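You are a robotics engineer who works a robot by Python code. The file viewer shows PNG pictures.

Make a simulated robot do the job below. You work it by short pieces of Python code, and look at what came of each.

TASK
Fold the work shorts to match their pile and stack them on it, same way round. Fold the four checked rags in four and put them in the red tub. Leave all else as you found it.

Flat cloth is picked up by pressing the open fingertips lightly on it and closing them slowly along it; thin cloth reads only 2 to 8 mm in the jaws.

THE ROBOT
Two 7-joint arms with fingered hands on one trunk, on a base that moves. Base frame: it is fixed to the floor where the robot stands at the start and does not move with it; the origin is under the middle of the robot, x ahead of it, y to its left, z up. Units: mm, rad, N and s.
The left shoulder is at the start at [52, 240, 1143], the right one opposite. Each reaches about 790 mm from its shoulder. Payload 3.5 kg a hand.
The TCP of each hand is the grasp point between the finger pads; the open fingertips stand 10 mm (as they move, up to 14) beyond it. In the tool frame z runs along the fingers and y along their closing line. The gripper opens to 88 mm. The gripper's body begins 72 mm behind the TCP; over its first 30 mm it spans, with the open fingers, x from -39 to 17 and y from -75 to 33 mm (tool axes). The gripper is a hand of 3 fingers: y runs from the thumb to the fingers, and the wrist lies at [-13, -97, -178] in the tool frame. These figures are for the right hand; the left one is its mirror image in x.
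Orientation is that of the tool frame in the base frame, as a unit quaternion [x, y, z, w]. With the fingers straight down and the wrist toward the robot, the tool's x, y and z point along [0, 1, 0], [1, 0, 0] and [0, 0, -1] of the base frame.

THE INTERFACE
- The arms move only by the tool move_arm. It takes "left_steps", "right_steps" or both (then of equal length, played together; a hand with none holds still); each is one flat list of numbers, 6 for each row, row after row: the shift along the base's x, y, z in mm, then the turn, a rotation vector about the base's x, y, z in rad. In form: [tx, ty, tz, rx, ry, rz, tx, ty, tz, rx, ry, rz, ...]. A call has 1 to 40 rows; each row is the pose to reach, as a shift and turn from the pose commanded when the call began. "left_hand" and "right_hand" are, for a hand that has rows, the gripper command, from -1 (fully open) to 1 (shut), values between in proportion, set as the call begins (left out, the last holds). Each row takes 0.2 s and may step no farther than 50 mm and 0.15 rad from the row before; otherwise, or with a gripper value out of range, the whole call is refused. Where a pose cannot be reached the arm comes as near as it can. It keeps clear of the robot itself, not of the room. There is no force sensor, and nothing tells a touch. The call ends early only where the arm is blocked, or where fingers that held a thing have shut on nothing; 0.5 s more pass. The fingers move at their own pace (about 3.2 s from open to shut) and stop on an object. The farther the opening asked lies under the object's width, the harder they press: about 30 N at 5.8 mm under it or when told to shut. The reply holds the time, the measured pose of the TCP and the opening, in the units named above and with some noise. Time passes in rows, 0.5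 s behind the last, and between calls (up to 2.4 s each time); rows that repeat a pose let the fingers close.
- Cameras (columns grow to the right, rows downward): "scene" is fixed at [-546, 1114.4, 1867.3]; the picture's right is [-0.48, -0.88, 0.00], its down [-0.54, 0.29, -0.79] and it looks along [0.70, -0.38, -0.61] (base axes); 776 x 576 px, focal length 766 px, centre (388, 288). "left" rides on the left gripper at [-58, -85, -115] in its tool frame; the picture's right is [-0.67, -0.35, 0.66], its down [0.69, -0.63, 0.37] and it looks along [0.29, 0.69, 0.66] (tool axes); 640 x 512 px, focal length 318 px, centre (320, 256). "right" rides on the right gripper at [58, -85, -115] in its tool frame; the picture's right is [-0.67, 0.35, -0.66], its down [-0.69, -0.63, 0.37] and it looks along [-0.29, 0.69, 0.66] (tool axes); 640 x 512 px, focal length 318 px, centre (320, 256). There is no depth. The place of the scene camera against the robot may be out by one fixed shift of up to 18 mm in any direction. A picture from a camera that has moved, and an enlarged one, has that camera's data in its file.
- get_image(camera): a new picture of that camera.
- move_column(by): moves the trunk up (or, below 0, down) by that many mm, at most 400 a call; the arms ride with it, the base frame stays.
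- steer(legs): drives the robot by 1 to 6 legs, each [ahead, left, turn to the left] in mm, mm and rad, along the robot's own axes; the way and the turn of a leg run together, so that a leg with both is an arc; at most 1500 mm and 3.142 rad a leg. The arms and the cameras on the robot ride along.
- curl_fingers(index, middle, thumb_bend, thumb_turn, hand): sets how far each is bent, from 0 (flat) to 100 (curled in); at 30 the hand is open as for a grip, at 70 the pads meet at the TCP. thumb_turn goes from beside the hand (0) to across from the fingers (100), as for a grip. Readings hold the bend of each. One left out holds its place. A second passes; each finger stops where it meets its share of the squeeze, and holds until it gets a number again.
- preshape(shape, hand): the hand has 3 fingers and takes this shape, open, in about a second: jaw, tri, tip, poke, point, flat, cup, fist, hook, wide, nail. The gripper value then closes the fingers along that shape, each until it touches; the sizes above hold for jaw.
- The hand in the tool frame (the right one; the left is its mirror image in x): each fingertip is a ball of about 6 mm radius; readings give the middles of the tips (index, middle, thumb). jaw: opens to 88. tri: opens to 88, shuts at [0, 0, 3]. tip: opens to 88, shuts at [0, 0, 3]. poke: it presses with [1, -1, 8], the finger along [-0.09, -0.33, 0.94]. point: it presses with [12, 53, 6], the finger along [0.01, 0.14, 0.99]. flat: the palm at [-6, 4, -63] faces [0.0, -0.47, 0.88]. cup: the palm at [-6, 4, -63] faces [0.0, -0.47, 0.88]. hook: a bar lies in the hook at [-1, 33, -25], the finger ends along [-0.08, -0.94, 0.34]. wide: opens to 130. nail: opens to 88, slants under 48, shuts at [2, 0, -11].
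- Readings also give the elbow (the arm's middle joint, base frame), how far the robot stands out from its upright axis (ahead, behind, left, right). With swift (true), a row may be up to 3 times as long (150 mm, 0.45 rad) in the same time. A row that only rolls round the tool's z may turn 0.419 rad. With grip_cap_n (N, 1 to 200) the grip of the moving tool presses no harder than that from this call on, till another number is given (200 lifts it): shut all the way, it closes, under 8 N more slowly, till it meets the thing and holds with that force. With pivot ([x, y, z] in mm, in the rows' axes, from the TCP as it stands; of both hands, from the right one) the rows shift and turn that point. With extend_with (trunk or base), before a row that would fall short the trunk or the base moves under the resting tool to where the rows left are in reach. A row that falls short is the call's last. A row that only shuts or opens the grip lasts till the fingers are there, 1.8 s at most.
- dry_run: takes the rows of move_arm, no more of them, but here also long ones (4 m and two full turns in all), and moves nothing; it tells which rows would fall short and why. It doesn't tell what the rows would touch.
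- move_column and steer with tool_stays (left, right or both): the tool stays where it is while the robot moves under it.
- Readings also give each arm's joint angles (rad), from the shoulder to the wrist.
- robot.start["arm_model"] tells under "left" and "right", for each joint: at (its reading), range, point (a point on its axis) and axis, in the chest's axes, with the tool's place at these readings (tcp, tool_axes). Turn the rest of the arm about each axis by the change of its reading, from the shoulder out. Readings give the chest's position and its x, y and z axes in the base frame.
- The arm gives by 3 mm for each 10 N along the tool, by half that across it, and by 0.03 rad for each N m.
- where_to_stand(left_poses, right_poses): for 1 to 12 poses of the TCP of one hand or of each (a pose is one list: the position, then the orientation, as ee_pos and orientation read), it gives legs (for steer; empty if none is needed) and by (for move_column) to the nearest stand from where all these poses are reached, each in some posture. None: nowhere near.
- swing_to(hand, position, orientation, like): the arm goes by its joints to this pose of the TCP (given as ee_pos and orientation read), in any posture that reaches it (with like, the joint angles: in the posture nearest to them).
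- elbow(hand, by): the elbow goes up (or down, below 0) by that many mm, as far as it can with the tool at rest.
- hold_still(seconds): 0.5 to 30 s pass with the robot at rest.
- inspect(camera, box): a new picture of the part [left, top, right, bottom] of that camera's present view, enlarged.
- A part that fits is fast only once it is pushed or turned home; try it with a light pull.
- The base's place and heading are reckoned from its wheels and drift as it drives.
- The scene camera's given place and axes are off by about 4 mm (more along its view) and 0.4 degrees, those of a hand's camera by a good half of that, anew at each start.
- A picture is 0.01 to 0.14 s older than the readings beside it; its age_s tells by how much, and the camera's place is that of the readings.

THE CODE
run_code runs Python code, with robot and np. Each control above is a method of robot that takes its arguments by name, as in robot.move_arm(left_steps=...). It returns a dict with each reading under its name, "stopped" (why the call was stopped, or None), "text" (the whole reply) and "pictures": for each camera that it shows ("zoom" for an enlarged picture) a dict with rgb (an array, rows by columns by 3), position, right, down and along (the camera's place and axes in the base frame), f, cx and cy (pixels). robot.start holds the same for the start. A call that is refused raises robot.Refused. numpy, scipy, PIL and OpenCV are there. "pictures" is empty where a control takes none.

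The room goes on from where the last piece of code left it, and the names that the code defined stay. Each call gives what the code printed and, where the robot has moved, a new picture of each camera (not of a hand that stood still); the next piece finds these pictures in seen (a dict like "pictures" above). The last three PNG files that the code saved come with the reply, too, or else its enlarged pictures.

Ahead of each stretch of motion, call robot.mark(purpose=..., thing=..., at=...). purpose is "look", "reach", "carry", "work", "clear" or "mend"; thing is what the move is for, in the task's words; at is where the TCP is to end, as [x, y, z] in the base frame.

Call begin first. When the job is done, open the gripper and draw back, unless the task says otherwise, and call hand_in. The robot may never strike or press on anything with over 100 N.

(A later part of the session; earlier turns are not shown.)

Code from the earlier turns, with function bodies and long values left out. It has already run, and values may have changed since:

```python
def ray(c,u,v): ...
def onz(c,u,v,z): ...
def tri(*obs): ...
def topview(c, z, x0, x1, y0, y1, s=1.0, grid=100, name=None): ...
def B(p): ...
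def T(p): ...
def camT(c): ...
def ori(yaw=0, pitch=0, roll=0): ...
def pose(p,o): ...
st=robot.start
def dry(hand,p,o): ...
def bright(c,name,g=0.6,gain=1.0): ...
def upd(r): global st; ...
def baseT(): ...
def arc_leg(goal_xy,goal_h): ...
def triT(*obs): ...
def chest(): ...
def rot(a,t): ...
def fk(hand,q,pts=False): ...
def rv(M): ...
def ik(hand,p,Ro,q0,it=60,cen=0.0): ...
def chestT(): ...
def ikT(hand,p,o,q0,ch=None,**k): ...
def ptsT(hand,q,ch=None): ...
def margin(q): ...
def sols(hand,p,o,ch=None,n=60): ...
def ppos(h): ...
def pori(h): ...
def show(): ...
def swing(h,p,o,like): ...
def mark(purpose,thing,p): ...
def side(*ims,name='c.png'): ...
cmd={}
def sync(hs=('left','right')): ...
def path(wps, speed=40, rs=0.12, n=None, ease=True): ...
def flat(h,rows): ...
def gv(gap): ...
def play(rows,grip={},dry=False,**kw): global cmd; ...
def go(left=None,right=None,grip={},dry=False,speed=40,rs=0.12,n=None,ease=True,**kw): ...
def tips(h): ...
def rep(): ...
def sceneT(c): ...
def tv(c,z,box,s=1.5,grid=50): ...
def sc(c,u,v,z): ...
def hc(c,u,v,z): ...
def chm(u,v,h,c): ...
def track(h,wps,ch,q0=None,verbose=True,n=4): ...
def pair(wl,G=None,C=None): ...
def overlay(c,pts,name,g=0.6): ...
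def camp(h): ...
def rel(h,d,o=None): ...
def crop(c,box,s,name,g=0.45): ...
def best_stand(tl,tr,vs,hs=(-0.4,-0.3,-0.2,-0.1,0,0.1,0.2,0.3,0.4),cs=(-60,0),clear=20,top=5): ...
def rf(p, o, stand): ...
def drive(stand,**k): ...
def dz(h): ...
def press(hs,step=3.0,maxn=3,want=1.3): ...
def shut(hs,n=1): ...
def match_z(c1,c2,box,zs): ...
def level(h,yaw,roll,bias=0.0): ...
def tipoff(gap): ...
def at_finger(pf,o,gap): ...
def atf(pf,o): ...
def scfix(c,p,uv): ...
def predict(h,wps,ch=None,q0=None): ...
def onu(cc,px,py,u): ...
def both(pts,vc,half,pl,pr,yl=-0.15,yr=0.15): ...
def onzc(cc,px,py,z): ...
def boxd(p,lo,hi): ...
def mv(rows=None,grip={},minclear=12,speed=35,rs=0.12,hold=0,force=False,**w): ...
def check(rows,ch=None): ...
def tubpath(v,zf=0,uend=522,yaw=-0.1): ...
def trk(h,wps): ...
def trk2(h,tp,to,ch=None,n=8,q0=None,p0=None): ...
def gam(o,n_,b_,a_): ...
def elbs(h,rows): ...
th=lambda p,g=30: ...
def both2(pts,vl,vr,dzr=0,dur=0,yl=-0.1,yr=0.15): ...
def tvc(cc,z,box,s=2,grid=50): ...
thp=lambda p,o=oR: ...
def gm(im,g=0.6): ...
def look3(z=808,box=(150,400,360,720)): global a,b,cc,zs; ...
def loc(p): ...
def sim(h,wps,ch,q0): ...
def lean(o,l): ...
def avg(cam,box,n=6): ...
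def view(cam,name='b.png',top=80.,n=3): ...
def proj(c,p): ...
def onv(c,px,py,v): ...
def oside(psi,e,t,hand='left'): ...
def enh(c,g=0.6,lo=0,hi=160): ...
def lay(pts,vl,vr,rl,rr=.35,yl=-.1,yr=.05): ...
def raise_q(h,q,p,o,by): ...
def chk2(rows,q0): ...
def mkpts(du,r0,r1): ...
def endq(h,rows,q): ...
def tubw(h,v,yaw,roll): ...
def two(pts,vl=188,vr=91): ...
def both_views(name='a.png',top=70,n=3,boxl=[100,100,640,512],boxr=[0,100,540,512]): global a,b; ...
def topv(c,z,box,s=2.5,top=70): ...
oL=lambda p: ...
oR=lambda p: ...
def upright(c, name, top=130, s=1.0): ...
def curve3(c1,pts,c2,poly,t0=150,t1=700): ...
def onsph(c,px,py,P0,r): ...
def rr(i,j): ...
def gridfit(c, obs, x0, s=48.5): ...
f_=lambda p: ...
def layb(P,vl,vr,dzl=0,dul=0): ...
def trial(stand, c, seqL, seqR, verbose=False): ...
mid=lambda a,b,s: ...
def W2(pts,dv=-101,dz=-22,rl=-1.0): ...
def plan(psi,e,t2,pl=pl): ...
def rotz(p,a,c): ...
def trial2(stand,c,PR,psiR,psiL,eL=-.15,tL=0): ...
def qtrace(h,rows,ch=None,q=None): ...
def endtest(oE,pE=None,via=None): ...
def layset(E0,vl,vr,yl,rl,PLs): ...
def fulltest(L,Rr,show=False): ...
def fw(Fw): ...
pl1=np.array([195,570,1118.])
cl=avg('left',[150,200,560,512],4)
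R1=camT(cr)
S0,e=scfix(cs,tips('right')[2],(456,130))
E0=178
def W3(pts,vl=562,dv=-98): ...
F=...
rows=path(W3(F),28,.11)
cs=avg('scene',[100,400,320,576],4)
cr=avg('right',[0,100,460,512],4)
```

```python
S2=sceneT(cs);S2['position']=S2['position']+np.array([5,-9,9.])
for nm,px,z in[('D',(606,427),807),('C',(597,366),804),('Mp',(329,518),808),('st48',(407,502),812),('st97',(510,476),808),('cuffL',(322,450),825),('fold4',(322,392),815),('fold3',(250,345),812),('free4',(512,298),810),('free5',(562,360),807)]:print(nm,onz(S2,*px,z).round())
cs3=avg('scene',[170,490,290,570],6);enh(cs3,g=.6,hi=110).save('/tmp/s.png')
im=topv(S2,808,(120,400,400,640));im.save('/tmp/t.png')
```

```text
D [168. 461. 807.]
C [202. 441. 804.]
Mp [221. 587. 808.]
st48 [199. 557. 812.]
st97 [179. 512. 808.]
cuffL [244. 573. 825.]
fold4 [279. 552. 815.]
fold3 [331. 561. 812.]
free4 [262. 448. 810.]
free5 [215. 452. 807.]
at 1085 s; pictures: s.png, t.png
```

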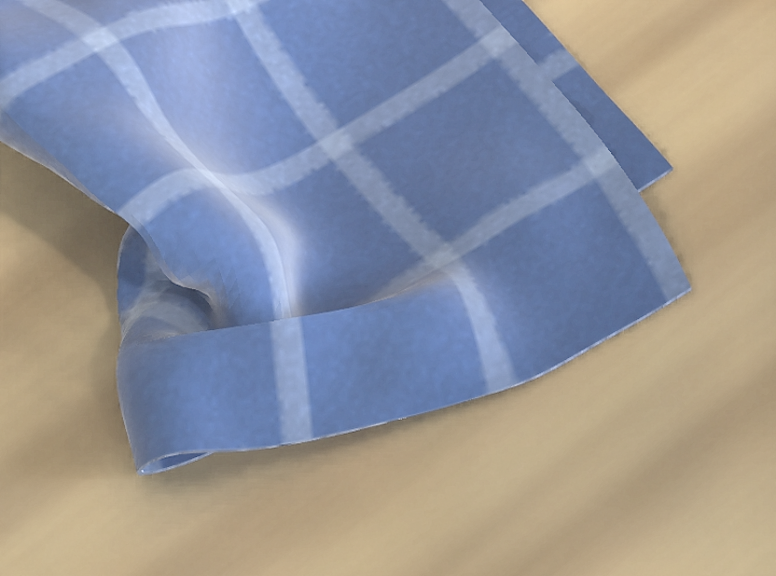

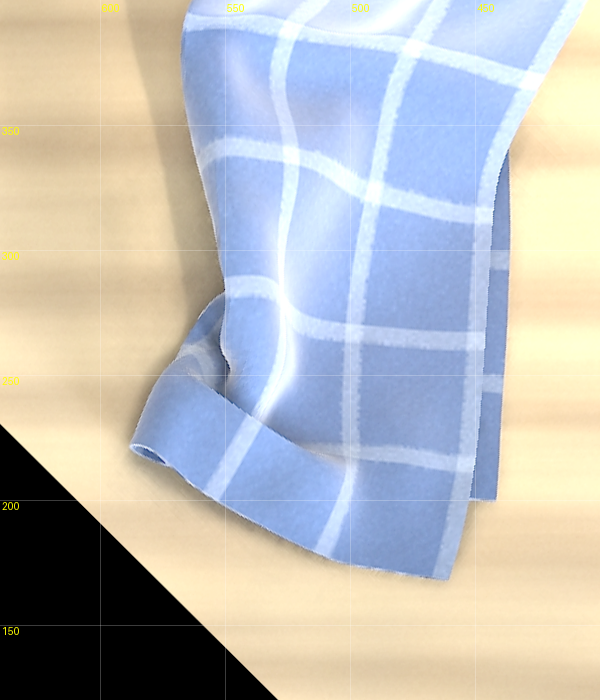

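```python
Bk=[(350,564,910,.1,0,-20),(320,568,895,.22,8,-16),(290,571,882,.3,14,-12),(255,574,868,.35,20,-10),(220,576,855,.38,23,-9),(195,577,844,.4,24,-9)]
W=dict(left=[([u,v,z],ori(-.12+.02*i,p,-.92+.03*i)) for i,(u,v,z,p,du,dz) in enumerate(Bk)],right=[([u+du,v-97,z+dz],ori(.05,p,.24)) for u,v,z,p,du,dz in Bk])
rows=path(W,25,.1);print(len(rows['left']),chk2(rows,{}),check(rows)[1])
r=robot.dry_run(**{h+'_steps':flat(h,rows[h][:40]) for h in rows});print(r['text'][:200])
```

```text
9 ([(21, 'left', 'fore', 'bottles', 6), (38, 'right', 'elbow', 'pile', 8)], {'left': (np.float64(889.0), array([-136.,  919.,  889.])), 'right': (np.float64(952.0), array([-12., 141., 952.]))}, {'left': (0.46, np.float64(0.1)), 'right': (0.48, np.float64(0.0))}) {'left': (array([ 0.31,  0.65, -0.6 ,  2.05,  0.34, -0.6 ,  1.34]), array([-136.,  919.,  889.])), 'right': (array([ 0.83,  0.67, -1.11,  2.03,  0.3 , -1.42,  1.93]), array([-12., 141., 952.]))}
every row is in reach
left fingertips at the last pose, as now bent (base frame): [[187.0, 995.0, 846.0], [185.0, 1004.0, 836.0], [178.0, 995.0, 838.0]]
right fingertips at the last pose, as now bent
at 1085 s; pictures: scene
```

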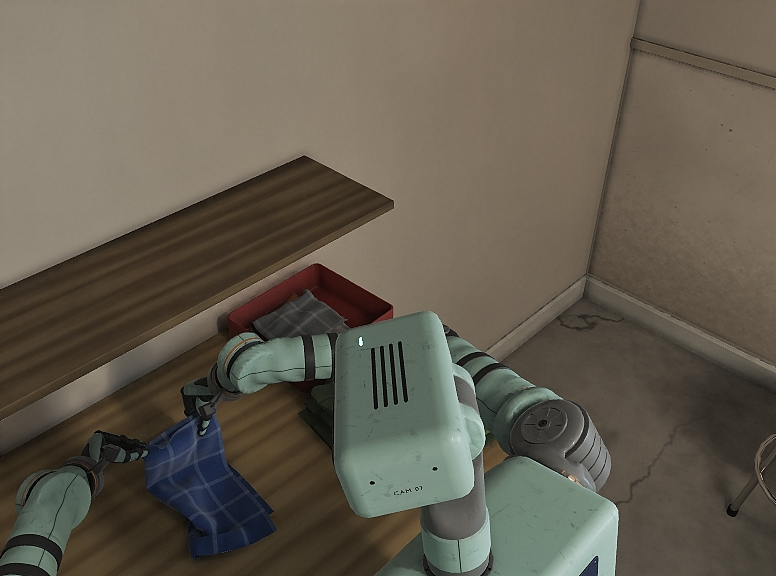

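```python
q1=raise_q('left',st['left_joint angles'],*cmd['left'],110);print(chk2(rows,{'left':q1}))
mark('work','blue checked rag',[195,577,844])
r=upd(robot.elbow(hand='left',by=110));print(r['stopped'],np.round(st['left_joint angles'],2),ppos('left'))
print(chk2(rows,{}))
mv(rows,minclear=30)
rep();print(np.round(st['left_joint angles'],2),np.round(st['right_joint angles'],2))
cs=avg('scene',[120,430,320,576],4);enh(cs,g=.7,hi=130).save('/tmp/s.png')
cr=avg('right',[0,100,460,512],4);enh(cr,g=.7,hi=110).save('/tmp/r.png')
cl=avg('left',[200,150,640,512],4);enh(cl,g=.7,hi=110).save('/tmp/l.png')
```

```text
([(57, 'left', 'palm', 'table', 8), (38, 'right', 'elbow', 'pile', 8)], {'left': (np.float64(1053.0), array([   5.,  959., 1053.])), 'right': (np.float64(952.0), array([-12., 141., 952.]))}, {'left': (0.04, np.float64(0.1)), 'right': (0.48, np.float64(0.0))})
None [ 1.56  0.89 -1.66  1.37  2.68 -0.18  0.18] [360.22 563.57 934.  ]
([(57, 'left', 'palm', 'table', 8), (39, 'right', 'elbow', 'pile', 8)], {'left': (np.float64(1073.0), array([  21.,  949., 1073.])), 'right': (np.float64(952.0), array([-13., 142., 952.]))}, {'left': (0.22, np.float64(0.0)), 'right': (0.49, np.float64(0.0))})
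left cmd z 844.0 dev [0.4 1.6 0.5] gap 0.0 [70.0, 72.0, 70.0, 100.0] tips z [846.1 835.8 839.5] rot [5. 2. 3.]
right cmd z 835.0 dev [ 0.9 -0.1 -0.8] gap 0.0 [71.0, 71.0, 70.0, 100.0] tips z [832.8 830.1 826.3] rot [ 1.  2. -4.]
[ 1.24  1.02 -1.78  2.08  2.23  0.98 -0.63] [ 0.8   0.66 -1.07  2.03  0.3  -1.42  1.89]
at 1088 s; pictures: scene, right, left, s.png, r.png, l.png
```

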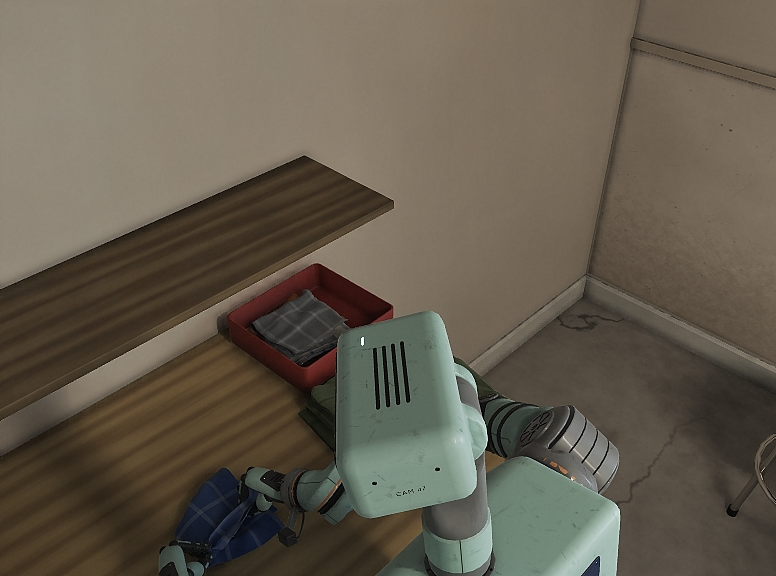

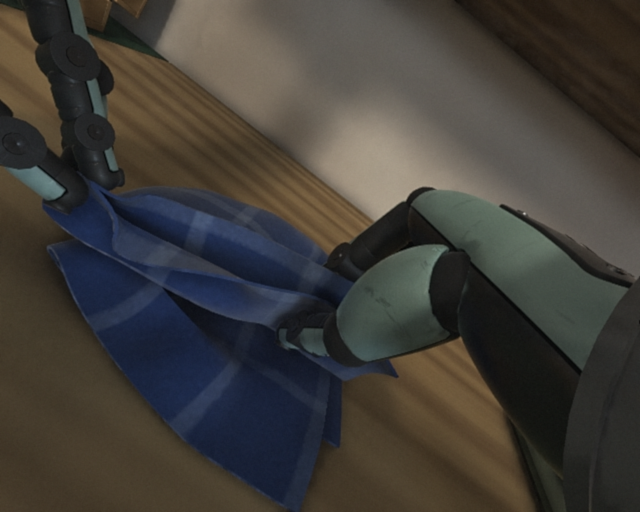

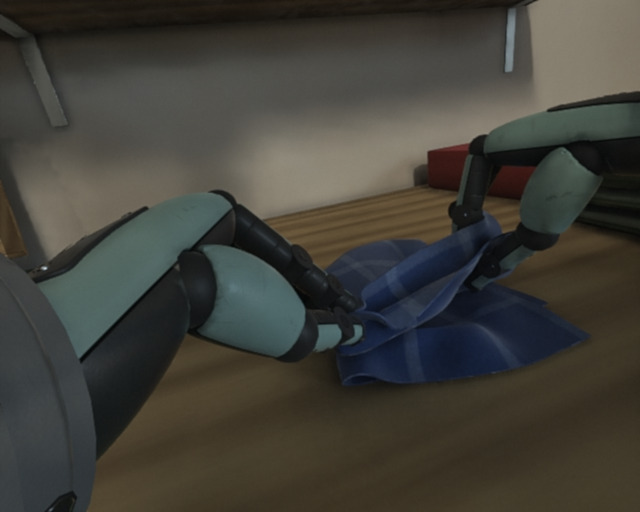

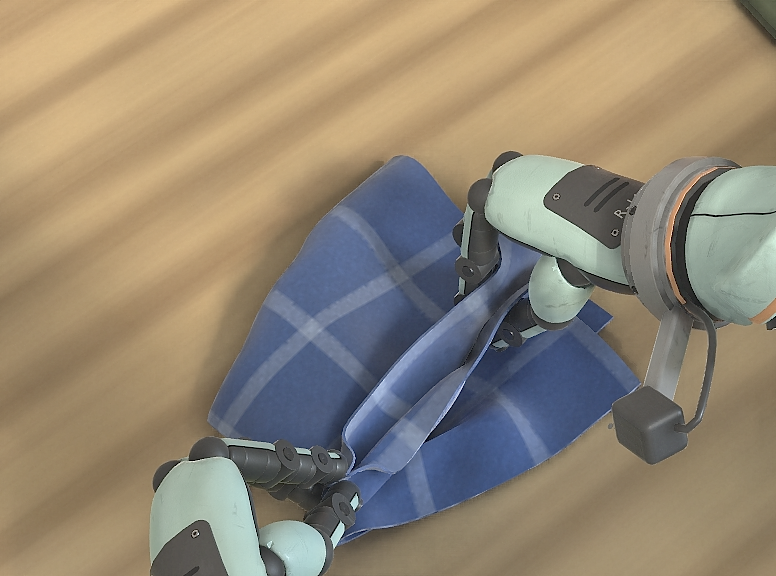

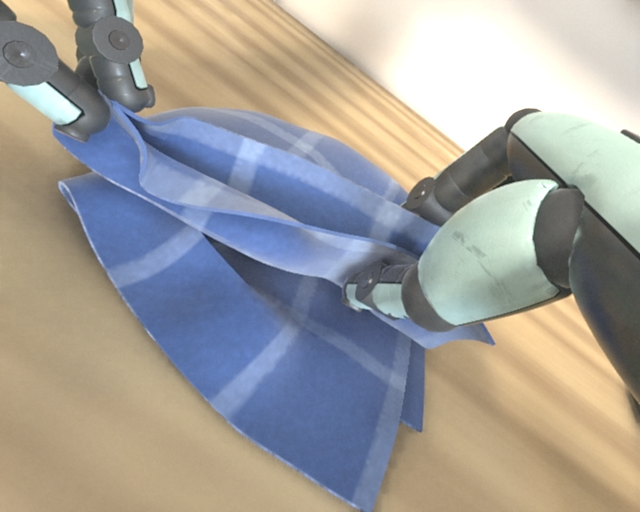

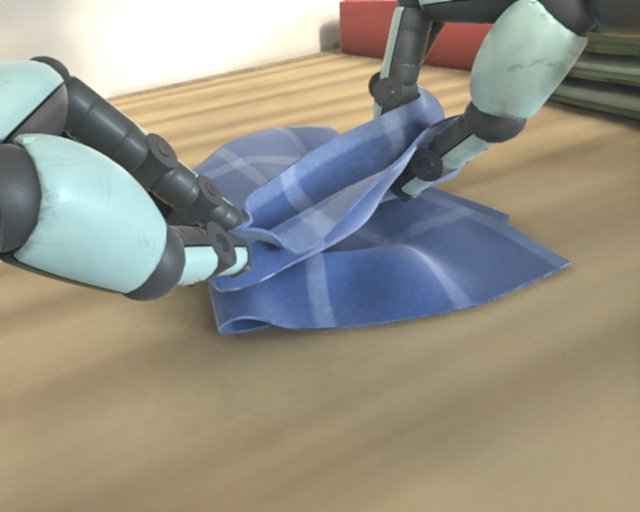

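```python
S2=sceneT(cs);S2['position']=S2['position']+np.array([5,-9,9.]);R1=camT(cr);L1=camT(cl)
print('D',tri((S2,641,385),(L1,570,263)),onz(R1,370,511,807).round(),'C',tri((S2,612,316),(L1,509,217)),'Mp',tri((R1,60,184),(L1,222,333)))
for nm,px,z in[('foldR',(403,155),825),('f97',(335,205),830),('f48',(278,288),828),('foldL',(208,422),820)]:print(nm,onz(S2,*px,z).round())
print('tips',tips('left').round(),tips('right').round())
im=topv(S2,815,(120,380,400,640));im.save('/tmp/t.png')
```

```text
D (array([163.8, 445.7, 803.7]), [1.8, 1.8]) [159. 450. 807.] C (array([199.3, 431.9, 802.7]), [2.8, 2.8]) Mp (array([187.5, 580.7, 809.9]), [0.7, 0.7])
foldR [321. 454. 825.]
f97 [315. 493. 830.]
f48 [297. 534. 828.]
foldL [267. 589. 820.]
tips [[197. 573. 846.]
 [198. 581. 836.]
 [188. 574. 839.]] [[221. 486. 833.]
 [222. 474. 830.]
 [213. 480. 826.]]
at 1088 s; pictures: t.png
```

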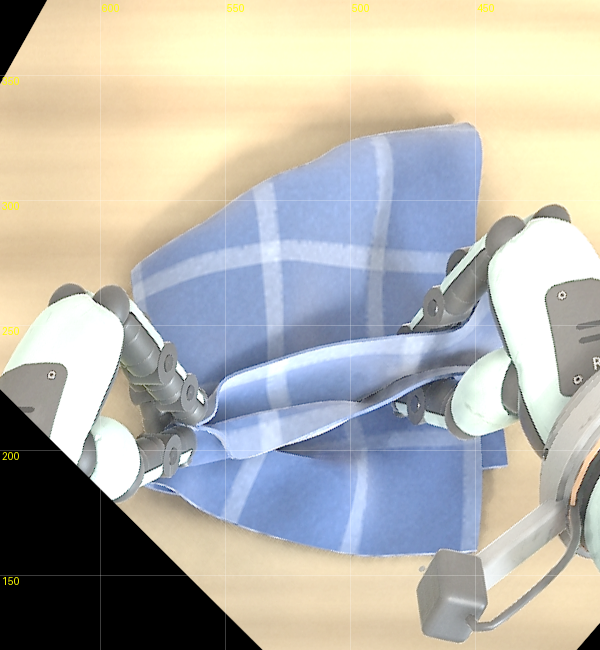

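```python
U=[(205,575,930,.3,-.85,10,-20),(195,572,1030,.2,-.9,0,-23),(172,570,1092,.15,-.92,0,-23),(196,570,1058,.08,-.92,-2,-23),(228,570,1028,.04,-.92,-4,-23),(258,570,1000,0,-.9,-6,-22),(318,570,936,0,-.85,-10,-20),(368,570,876,0,-.8,-18,-12),(402,570,828,0,-.75,-23,-3)]
W=dict(left=[([u,v,z],ori(-.1,p,rl)) for u,v,z,p,rl,du,dz in U],right=[([u+du,v-97,z+dz],ori(.05,p,.26)) for u,v,z,p,rl,du,dz in U])
rows=path(W,33,.11);print(len(rows['left']),chk2(rows,{}))
for (p,o),x in list(zip(rows['left'],qtrace('left',rows['left'])))[::2]:print(p.round(),x)
r=robot.dry_run(**{h+'_steps':flat(h,rows[h][:40]) for h in rows});print(r['text'][:300])
```

```text
20 ([(52, 'left', 'knuckle', 'table', 19), (38, 'right', 'elbow', 'pile', 0)], {'left': (np.float64(1076.0), array([  87.,  823., 1076.])), 'right': (np.float64(951.0), array([ 51., 244., 987.]))}, {'left': (0.0, np.float64(0.1)), 'right': (0.23, np.float64(0.0))})
[198. 577. 860.] (array([ 1.27,  1.05, -1.77,  2.09,  2.27,  0.91, -0.58]), np.float64(0.0), array([  25.,  950., 1093.]))
[205. 575. 923.] (array([ 1.44,  1.17, -1.75,  2.16,  2.47,  0.67, -0.45]), np.float64(0.0), array([  20.,  962., 1146.]))
[201. 573. 987.] (array([ 1.65,  1.26, -1.79,  2.24,  2.73,  0.56, -0.43]), np.float64(0.0), array([   9.,  967., 1200.]))
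[ 189.  571. 1053.] (array([ 2.06,  1.32, -2.04,  2.31,  2.86,  0.47, -0.24]), np.float64(0.1), array([ -12.,  958., 1274.]))
[ 178.  570. 1083.] (array([ 2.33,  1.3 , -2.24,  2.32,  2.86,  0.37, -0.01]), np.float64(0.1), array([ -31.,  944., 1319.]))
[ 225.  570. 1031.] (array([ 2.08,  1.21, -2.11,  2.11,  2.79,  0.27,  0.08]), np.float64(0.0), array([   9.,  933., 1280.]))
[271. 570. 987.] (array([ 1.92,  1.1 , -2.03,  1.88,  2.77,  0.14,  0.12]), np.float64(0.0), array([  39.,  915., 1245.]))
[314. 570. 941.] (array([ 1.75,  0.98, -1.92,  1.64,  2.73,  0.05,  0.12]), np.float64(0.0), array([  63.,  898., 1199.]))
[355. 570. 892.] (array([ 1.59,  0.84, -1.81,  1.36,  2.71, -0.08,  0.1 ]), np.float64(0.0), array([  79.,  874., 1147.]))
[393. 570. 841.] (array([ 1.45,  0.66, -1.68,  1.  ,  2.7 , -0.26,  0.04]), np.float64(0.1), array([  87.,  837., 1091.]))
every row is in reach
left fingertips at the last pose, as now bent (base frame): [[388.0, 1046.0, 829.0], [383.0, 1055.0, 819.0], [377.0, 1047.0, 826.0]]
right fingertips at the last pose, as now bent (base frame): [[389.0, 957.0, 822.0], [393.0, 945.0, 819.0], [381.0, 949.0, 819.0]]
at 1088 s; pictures: scene
```

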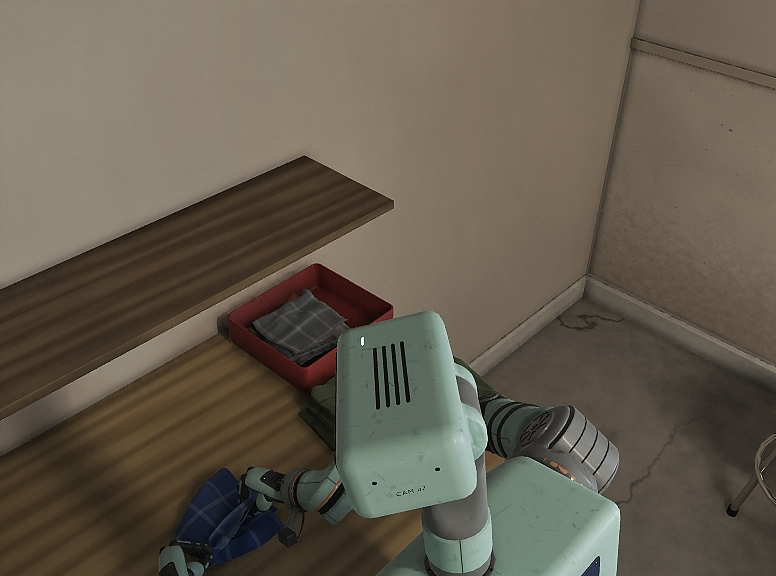

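```python
U1=[(205,575,930,.38,-.88,10,-20),(195,572,1030,.36,-.95,0,-23),(170,570,1098,.33,-1.0,0,-23)]
W=dict(left=[([u,v,z],ori(-.1,p,rl)) for u,v,z,p,rl,du,dz in U1],right=[([u+du,v-97,z+dz],ori(.05,p-.1,.26)) for u,v,z,p,rl,du,dz in U1])
rows=path(W,33,.11);print(chk2(rows,{}))
mark('mend','blue checked rag',[170,570,1098])
mv(rows)
rep();print(np.round(st['left_joint angles'],2),np.round(st['right_joint angles'],2))
for i in range(4):robot.get_image(camera='scene')
cs=avg('scene',[130,380,326,576],4);enh(cs,g=.7,hi=130).save('/tmp/s.png')
cr=avg('right',[0,100,460,512],4);enh(cr,g=.7,hi=110).save('/tmp/r.png')
```

```text
([(72, 'left', 'palm', 'table', 0), (39, 'right', 'elbow', 'pile', 0)], {'left': (np.float64(1091.0), array([ -34.,  988., 1245.])), 'right': (np.float64(952.0), array([  64.,  156., 1081.]))}, {'left': (0.03, np.float64(0.0)), 'right': (0.18, np.float64(0.0))})
left cmd z 1098.0 dev [ 0.4  1.7 -0.1] gap 0.0 [70.0, 72.0, 70.0, 100.0] tips z [1100.5 1088.7 1094.3] rot [ 2. -3.  1.]
right cmd z 1075.0 dev [ 0.1  0.3 -1.8] gap 0.0 [71.0, 71.0, 70.0, 100.0] tips z [1072.2 1068.8 1066.6] rot [ 4. -1. -2.]
[ 2.01  1.43 -1.91  2.42  2.71  0.54 -0.22] [ 1.33  0.79 -0.71  2.35  1.54 -2.17  2.26]
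at 1093 s; pictures: scene, right, left, s.png, r.png
```

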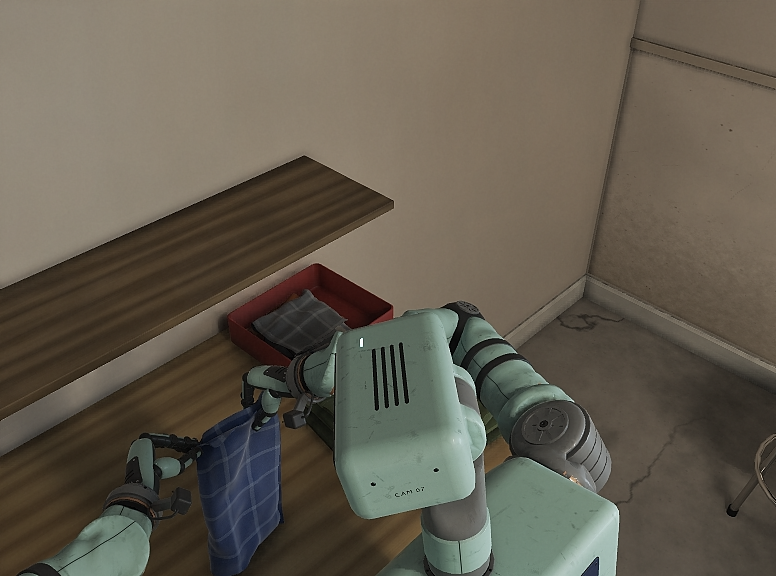

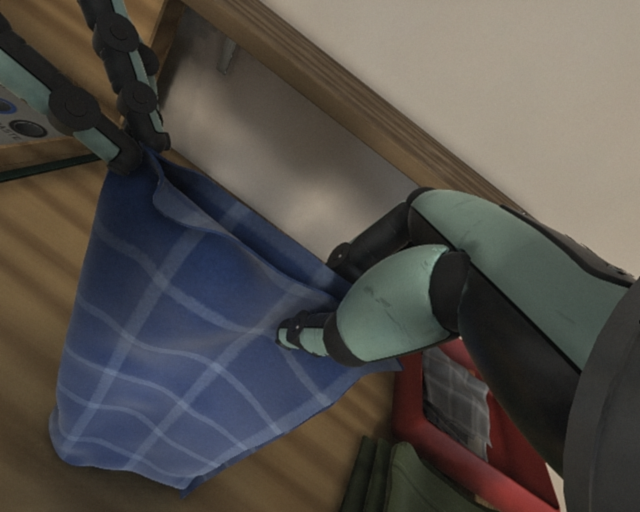

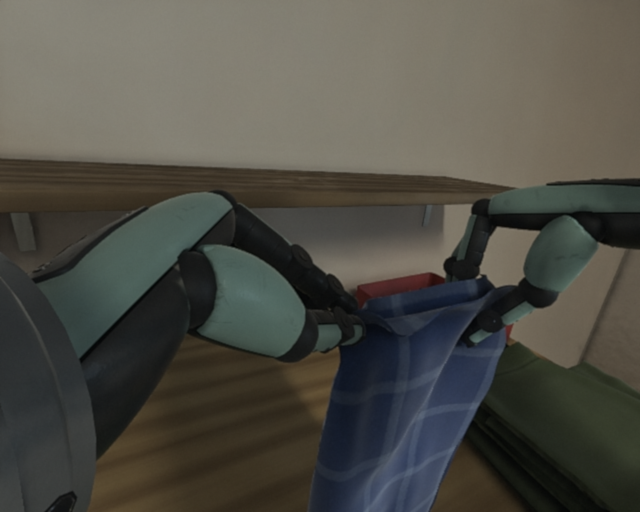

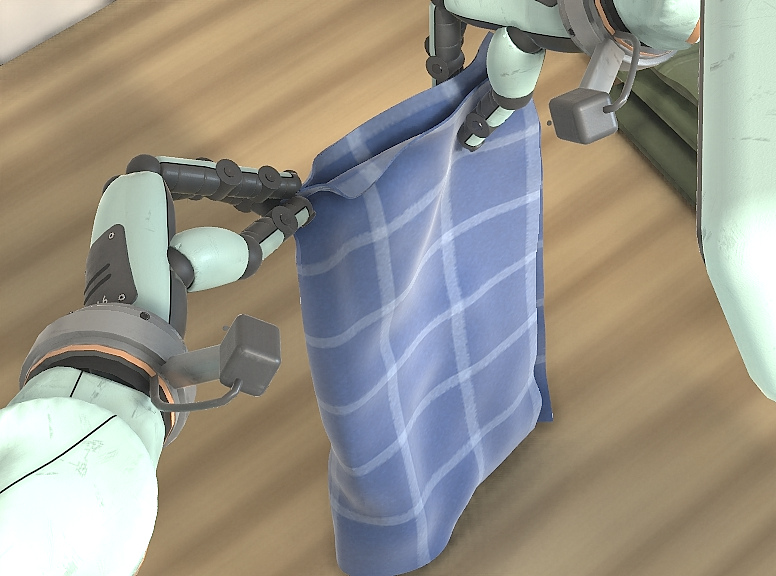

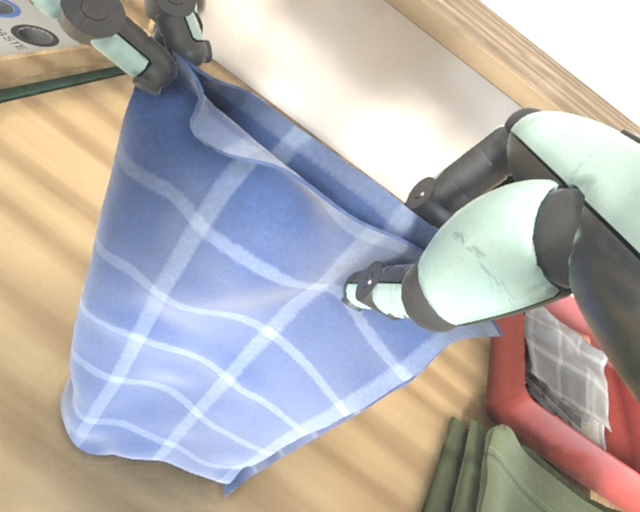

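```python
cs2=avg('scene',[190,470,310,576],6);enh(cs2,g=.7,hi=120).save('/tmp/s.png')
cr2=avg('right',[30,380,230,512],6);enh(cr2,g=.7,hi=110).save('/tmp/r.png')
R1=camT(cr);S0,e=scfix(cs,tips('right')[2],(470,140));print(e)
print('C',tri((S0,552,420),(R1,225,494)),'D',tri((S0,541,405),(R1,225,483)),'st97',tri((S0,482,484),(R1,160,459)),'st48',tri((S0,424,565),(R1,80,447)))
```

```text
[ 5.21 -9.37  8.62]
C (array([159.8, 451. , 825.7]), [0.2, 0.2]) D (array([158.5, 457.4, 846.7]), [0.1, 0.1]) st97 (array([157.1, 501.7, 822.4]), [0.6, 0.6]) st48 (array([142.9, 549.5, 815.2]), [0.7, 0.7])
at 1093 s; pictures: s.png, r.png
```

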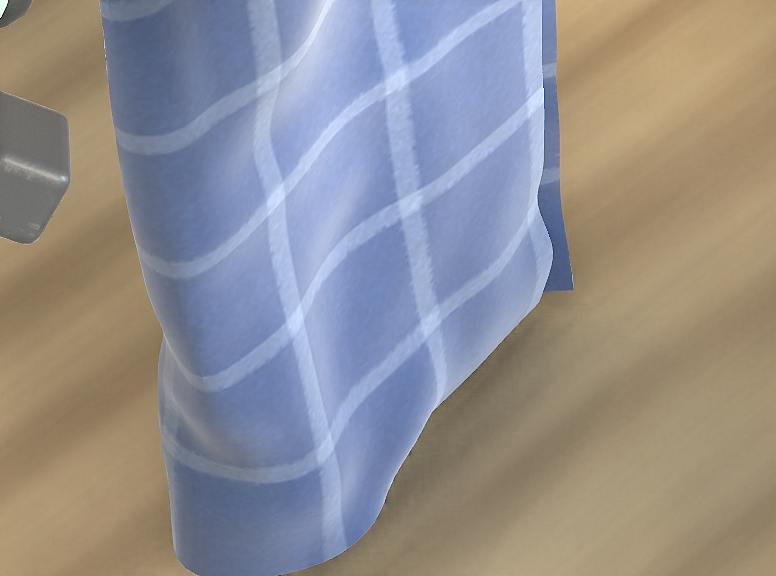

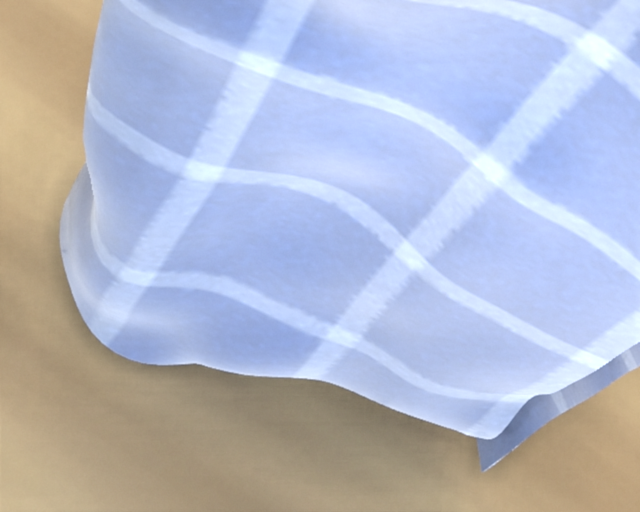

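```python
U2=[(203,570,1082,.28,-.98,0,-23),(234,570,1057,.22,-.96,-2,-23),(270,570,1027,.16,-.94,-5,-23),(305,570,999,.12,-.92,-8,-22),(368,570,938,.08,-.9,-12,-20),(390,570,914,.08,-.9,-14,-18)]
W=dict(left=[([u,v,z],ori(-.1,p,rl)) for u,v,z,p,rl,du,dz in U2],right=[([u+du,v-97,z+dz],ori(.05,p-.1,.26)) for u,v,z,p,rl,du,dz in U2])
rows=path(W,28,.11);print(len(rows['left']),chk2(rows,{}),check(rows)[1])
mark('work','blue checked rag',[390,570,914])
mv(rows)
rep();print(np.round(st['left_joint angles'],2),np.round(st['right_joint angles'],2))
cs=avg('scene',[100,400,320,576],4);enh(cs,g=.7,hi=130).save('/tmp/s.png')
S2=sceneT(cs);S2['position']=S2['position']+np.array([5,-9,9.])
topv(S2,806,(120,400,400,640)).save('/tmp/t.png')
cl=avg('left',[200,200,640,512],4);enh(cl,g=.7,hi=110).save('/tmp/l.png')
```

```text
12 ([(49, 'left', 'back', 'shelf', 7), (41, 'right', 'wrist', 'shelf', 11)], {'left': (np.float64(1111.0), array([  77.,  874., 1111.])), 'right': (np.float64(1018.0), array([  67.,  230., 1018.]))}, {'left': (0.1, np.float64(0.0)), 'right': (0.23, np.float64(0.0))}) {'left': (array([ 1.46,  0.81, -1.55,  1.19,  2.76, -0.22, -0.03]), array([  77.,  874., 1111.])), 'right': (array([ 1.19,  0.44, -0.71,  1.23,  1.11, -1.39,  1.23]), array([  67.,  230., 1018.]))}
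left cmd z 914.0 dev [ 0.2  1.1 -1. ] gap 0.0 [70.0, 72.0, 70.0, 100.0] tips z [914.7 903.7 911. ] rot [-5. -3. -1.]
right cmd z 896.0 dev [-0.1 -0.  -2.1] gap 0.0 [71.0, 71.0, 70.0, 100.0] tips z [892.6 887.9 890.3] rot [3. 2. 2.]
[ 1.39  0.81 -1.44  1.22  2.43 -0.24  0.23] [ 1.19  0.45 -0.72  1.26  1.11 -1.39  1.24]
at 1096 s; pictures: scene, right, left, s.png, t.png, l.png
```

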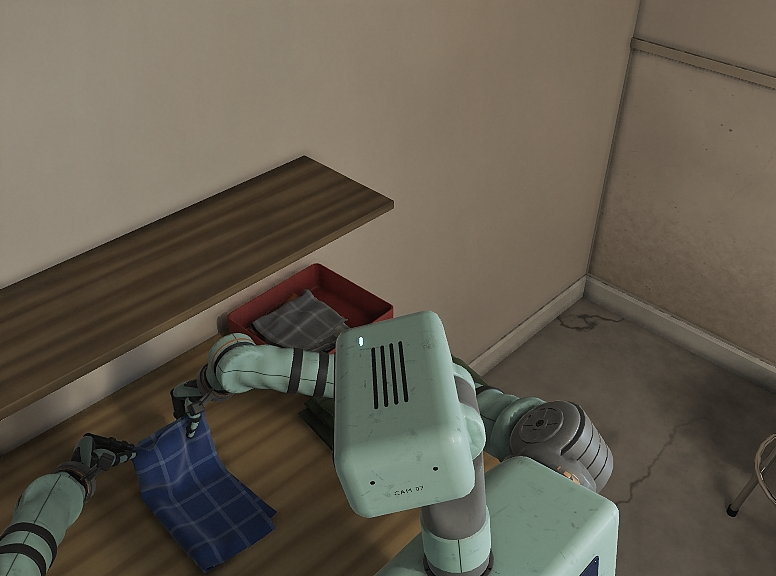

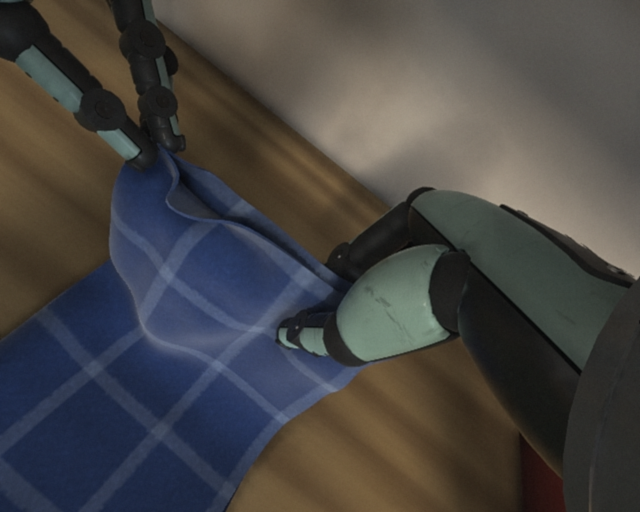

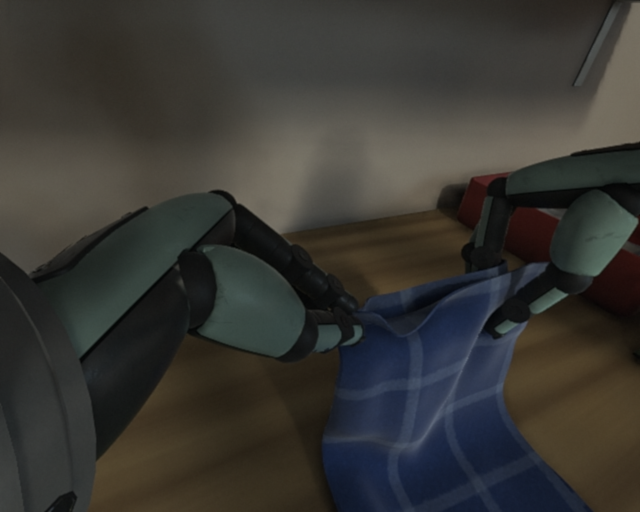

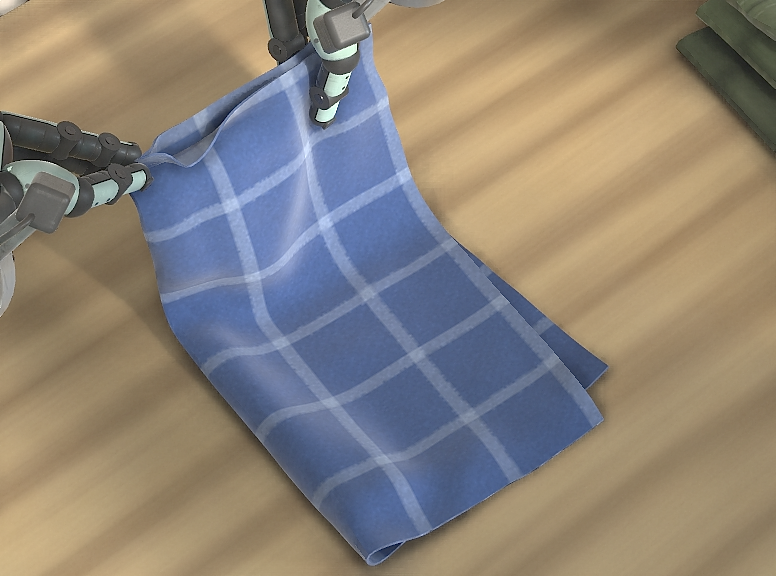

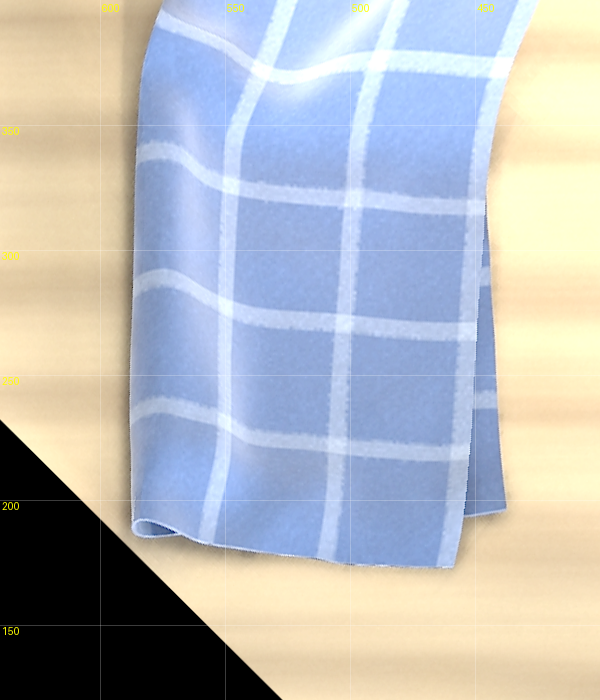

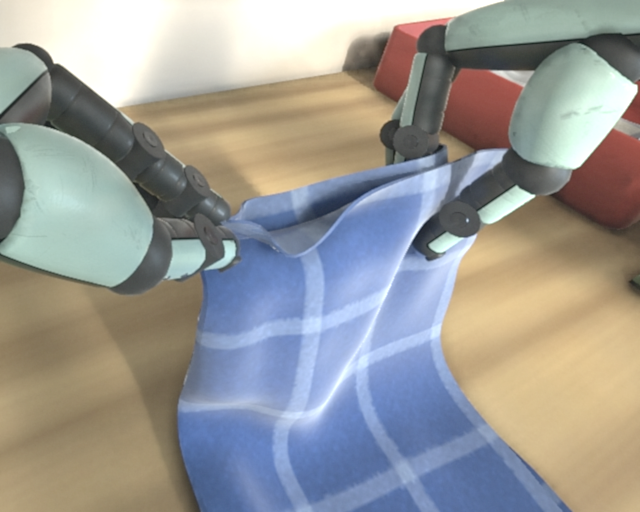

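```python
A1=[(362,572,936,.05,-.9,-8,-26),(325,573,944,.1,-.9,-2,-30)]
W=dict(left=[([u,v,z],ori(-.1,p,rl)) for u,v,z,p,rl,du,dz in A1],right=[([u+du,v-96,z+dz],ori(.05,p-.05,.3)) for u,v,z,p,rl,du,dz in A1])
rows=path(W,22,.11);print(len(rows['left']),chk2(rows,{}),check(rows)[1])
mark('work','blue checked rag',[325,573,944])
mv(rows)
rep();print(np.round(st['left_joint angles'],2))
cs=avg('scene',[100,400,320,576],4);enh(cs,g=.7,hi=130).save('/tmp/s.png')
cl=avg('left',[200,200,640,512],4);enh(cl,g=.7,hi=110).save('/tmp/l.png')
cr=avg('right',[0,100,460,512],4);enh(cr,g=.7,hi=110).save('/tmp/r.png')
```

```text
5 ([(62, 'left', 'wrist', 'shelf', 0), (45, 'right', 'wrist', 'shelf', 0)], {'left': (np.float64(1109.0), array([  59.,  913., 1171.])), 'right': (np.float64(999.0), array([ 47., 192., 999.]))}, {'left': (0.43, np.float64(0.0)), 'right': (0.86, np.float64(0.0))}) {'left': (array([ 1.62,  1.01, -1.78,  1.62,  2.36,  0.09,  0.34]), array([  59.,  913., 1171.])), 'right': (array([ 1.07,  0.54, -0.71,  1.61,  1.06, -1.49,  1.46]), array([ 47., 192., 999.]))}
left cmd z 944.0 dev [ 0.4  1.5 -1. ] gap 0.0 [70.0, 72.0, 70.0, 100.0] tips z [944.7 933.7 940.9] rot [-0.  0. -1.]
right cmd z 914.0 dev [ 1.4  0.1 -1.6] gap 0.0 [71.0, 71.0, 70.0, 100.0] tips z [911.4 906.1 908.3] rot [-4.  1. -1.]
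[ 1.63  1.01 -1.79  1.63  2.34  0.1   0.35]
at 1098 s; pictures: scene, right, left, s.png, l.png, r.png
```

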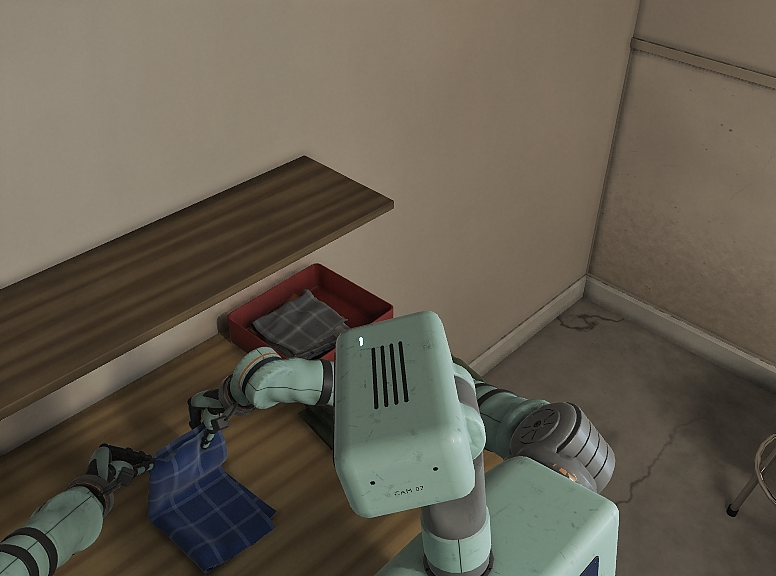

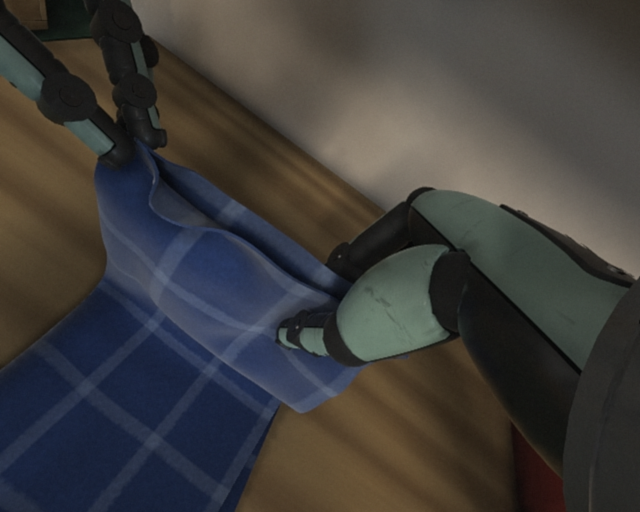

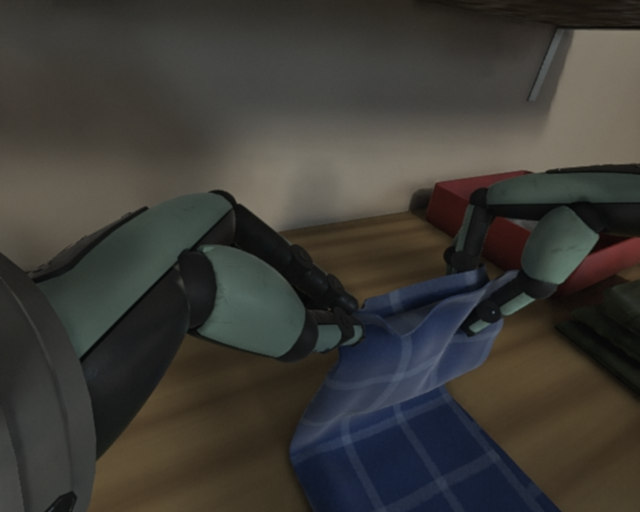

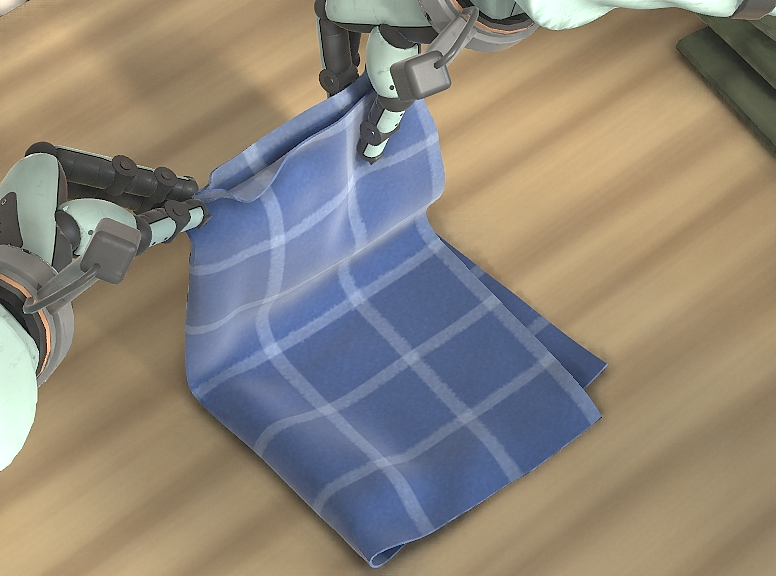

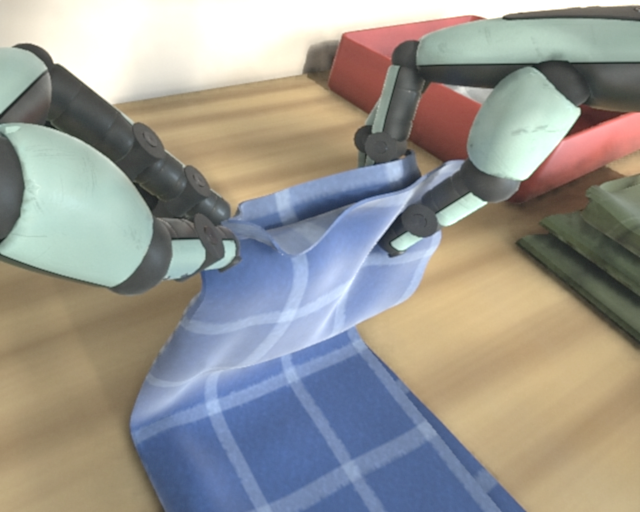

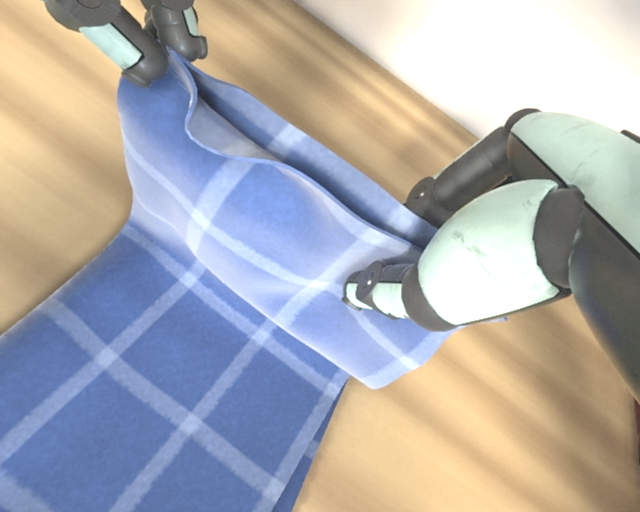

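```python
A2=[(275,575,934,.2,-.88,5,-28),(236,577,908,.3,-.85,13,-22),(208,578,874,.36,-.8,20,-15),(192,579,846,.4,-.77,24,-10)]
W=dict(left=[([u,v,z],ori(-.06,p,rl)) for u,v,z,p,rl,du,dz in A2],right=[([u+du,v-97,z+dz],ori(.05,p,.27)) for u,v,z,p,rl,du,dz in A2])
rows=path(W,22,.11);print(len(rows['left']),chk2(rows,{}),check(rows)[1])
mark('work','blue checked rag',[192,579,846])
mv(rows,minclear=20)
rep();print(np.round(st['left_joint angles'],2))
cs=avg('scene',[120,430,320,576],4);enh(cs,g=.7,hi=130).save('/tmp/s.png')
S2=sceneT(cs);S2['position']=S2['position']+np.array([5,-9,9.])
topv(S2,815,(120,380,400,640)).save('/tmp/t.png')
cl=avg('left',[200,150,640,512],4);enh(cl,g=.7,hi=110).save('/tmp/l.png')
```

```text
9 ([(59, 'left', 'palm', 'table', 8), (26, 'right', 'elbow', 'pile', 6)], {'left': (np.float64(1132.0), array([  60.,  911., 1132.])), 'right': (np.float64(913.0), array([-49., 154., 913.]))}, {'left': (0.43, np.float64(0.0)), 'right': (0.47, np.float64(0.0))}) {'left': (array([ 1.53,  0.94, -2.14,  2.07,  2.09,  1.13, -0.37]), array([  60.,  911., 1132.])), 'right': (array([ 0.66,  0.58, -0.92,  2.04,  0.26, -1.36,  1.71]), array([-49., 154., 913.]))}
[(59, 'left', 'palm', 'table', 8), (26, 'right', 'elbow', 'pile', 6)] every row is in reach
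left  {'left': (array([ 1.53,  0.94, -2.14,  2.07,  2.09,  1.13, -0.37]), array([  60.,  911., 1132.])), 'right': (array([ 0.66,  0.58, -0.92,  2.04,  0.26, -1.36,  1.71]), array([-49., 154., 913.]))}
left cmd z 846.0 dev [0.8 0.8 0.4] gap 0.0 [70.0, 72.0, 70.0, 100.0] tips z [848.  837.7 841.5] rot [ 3.  1. -1.]
right cmd z 836.0 dev [ 0.2 -0.  -1.1] gap 0.0 [71.0, 71.0, 70.0, 100.0] tips z [834.2 830.2 827.6] rot [ 3. -1. -4.]
[ 1.53  0.94 -2.14  2.07  2.1   1.12 -0.38]
at 1101 s; pictures: scene, right, left, s.png, t.png, l.png
```

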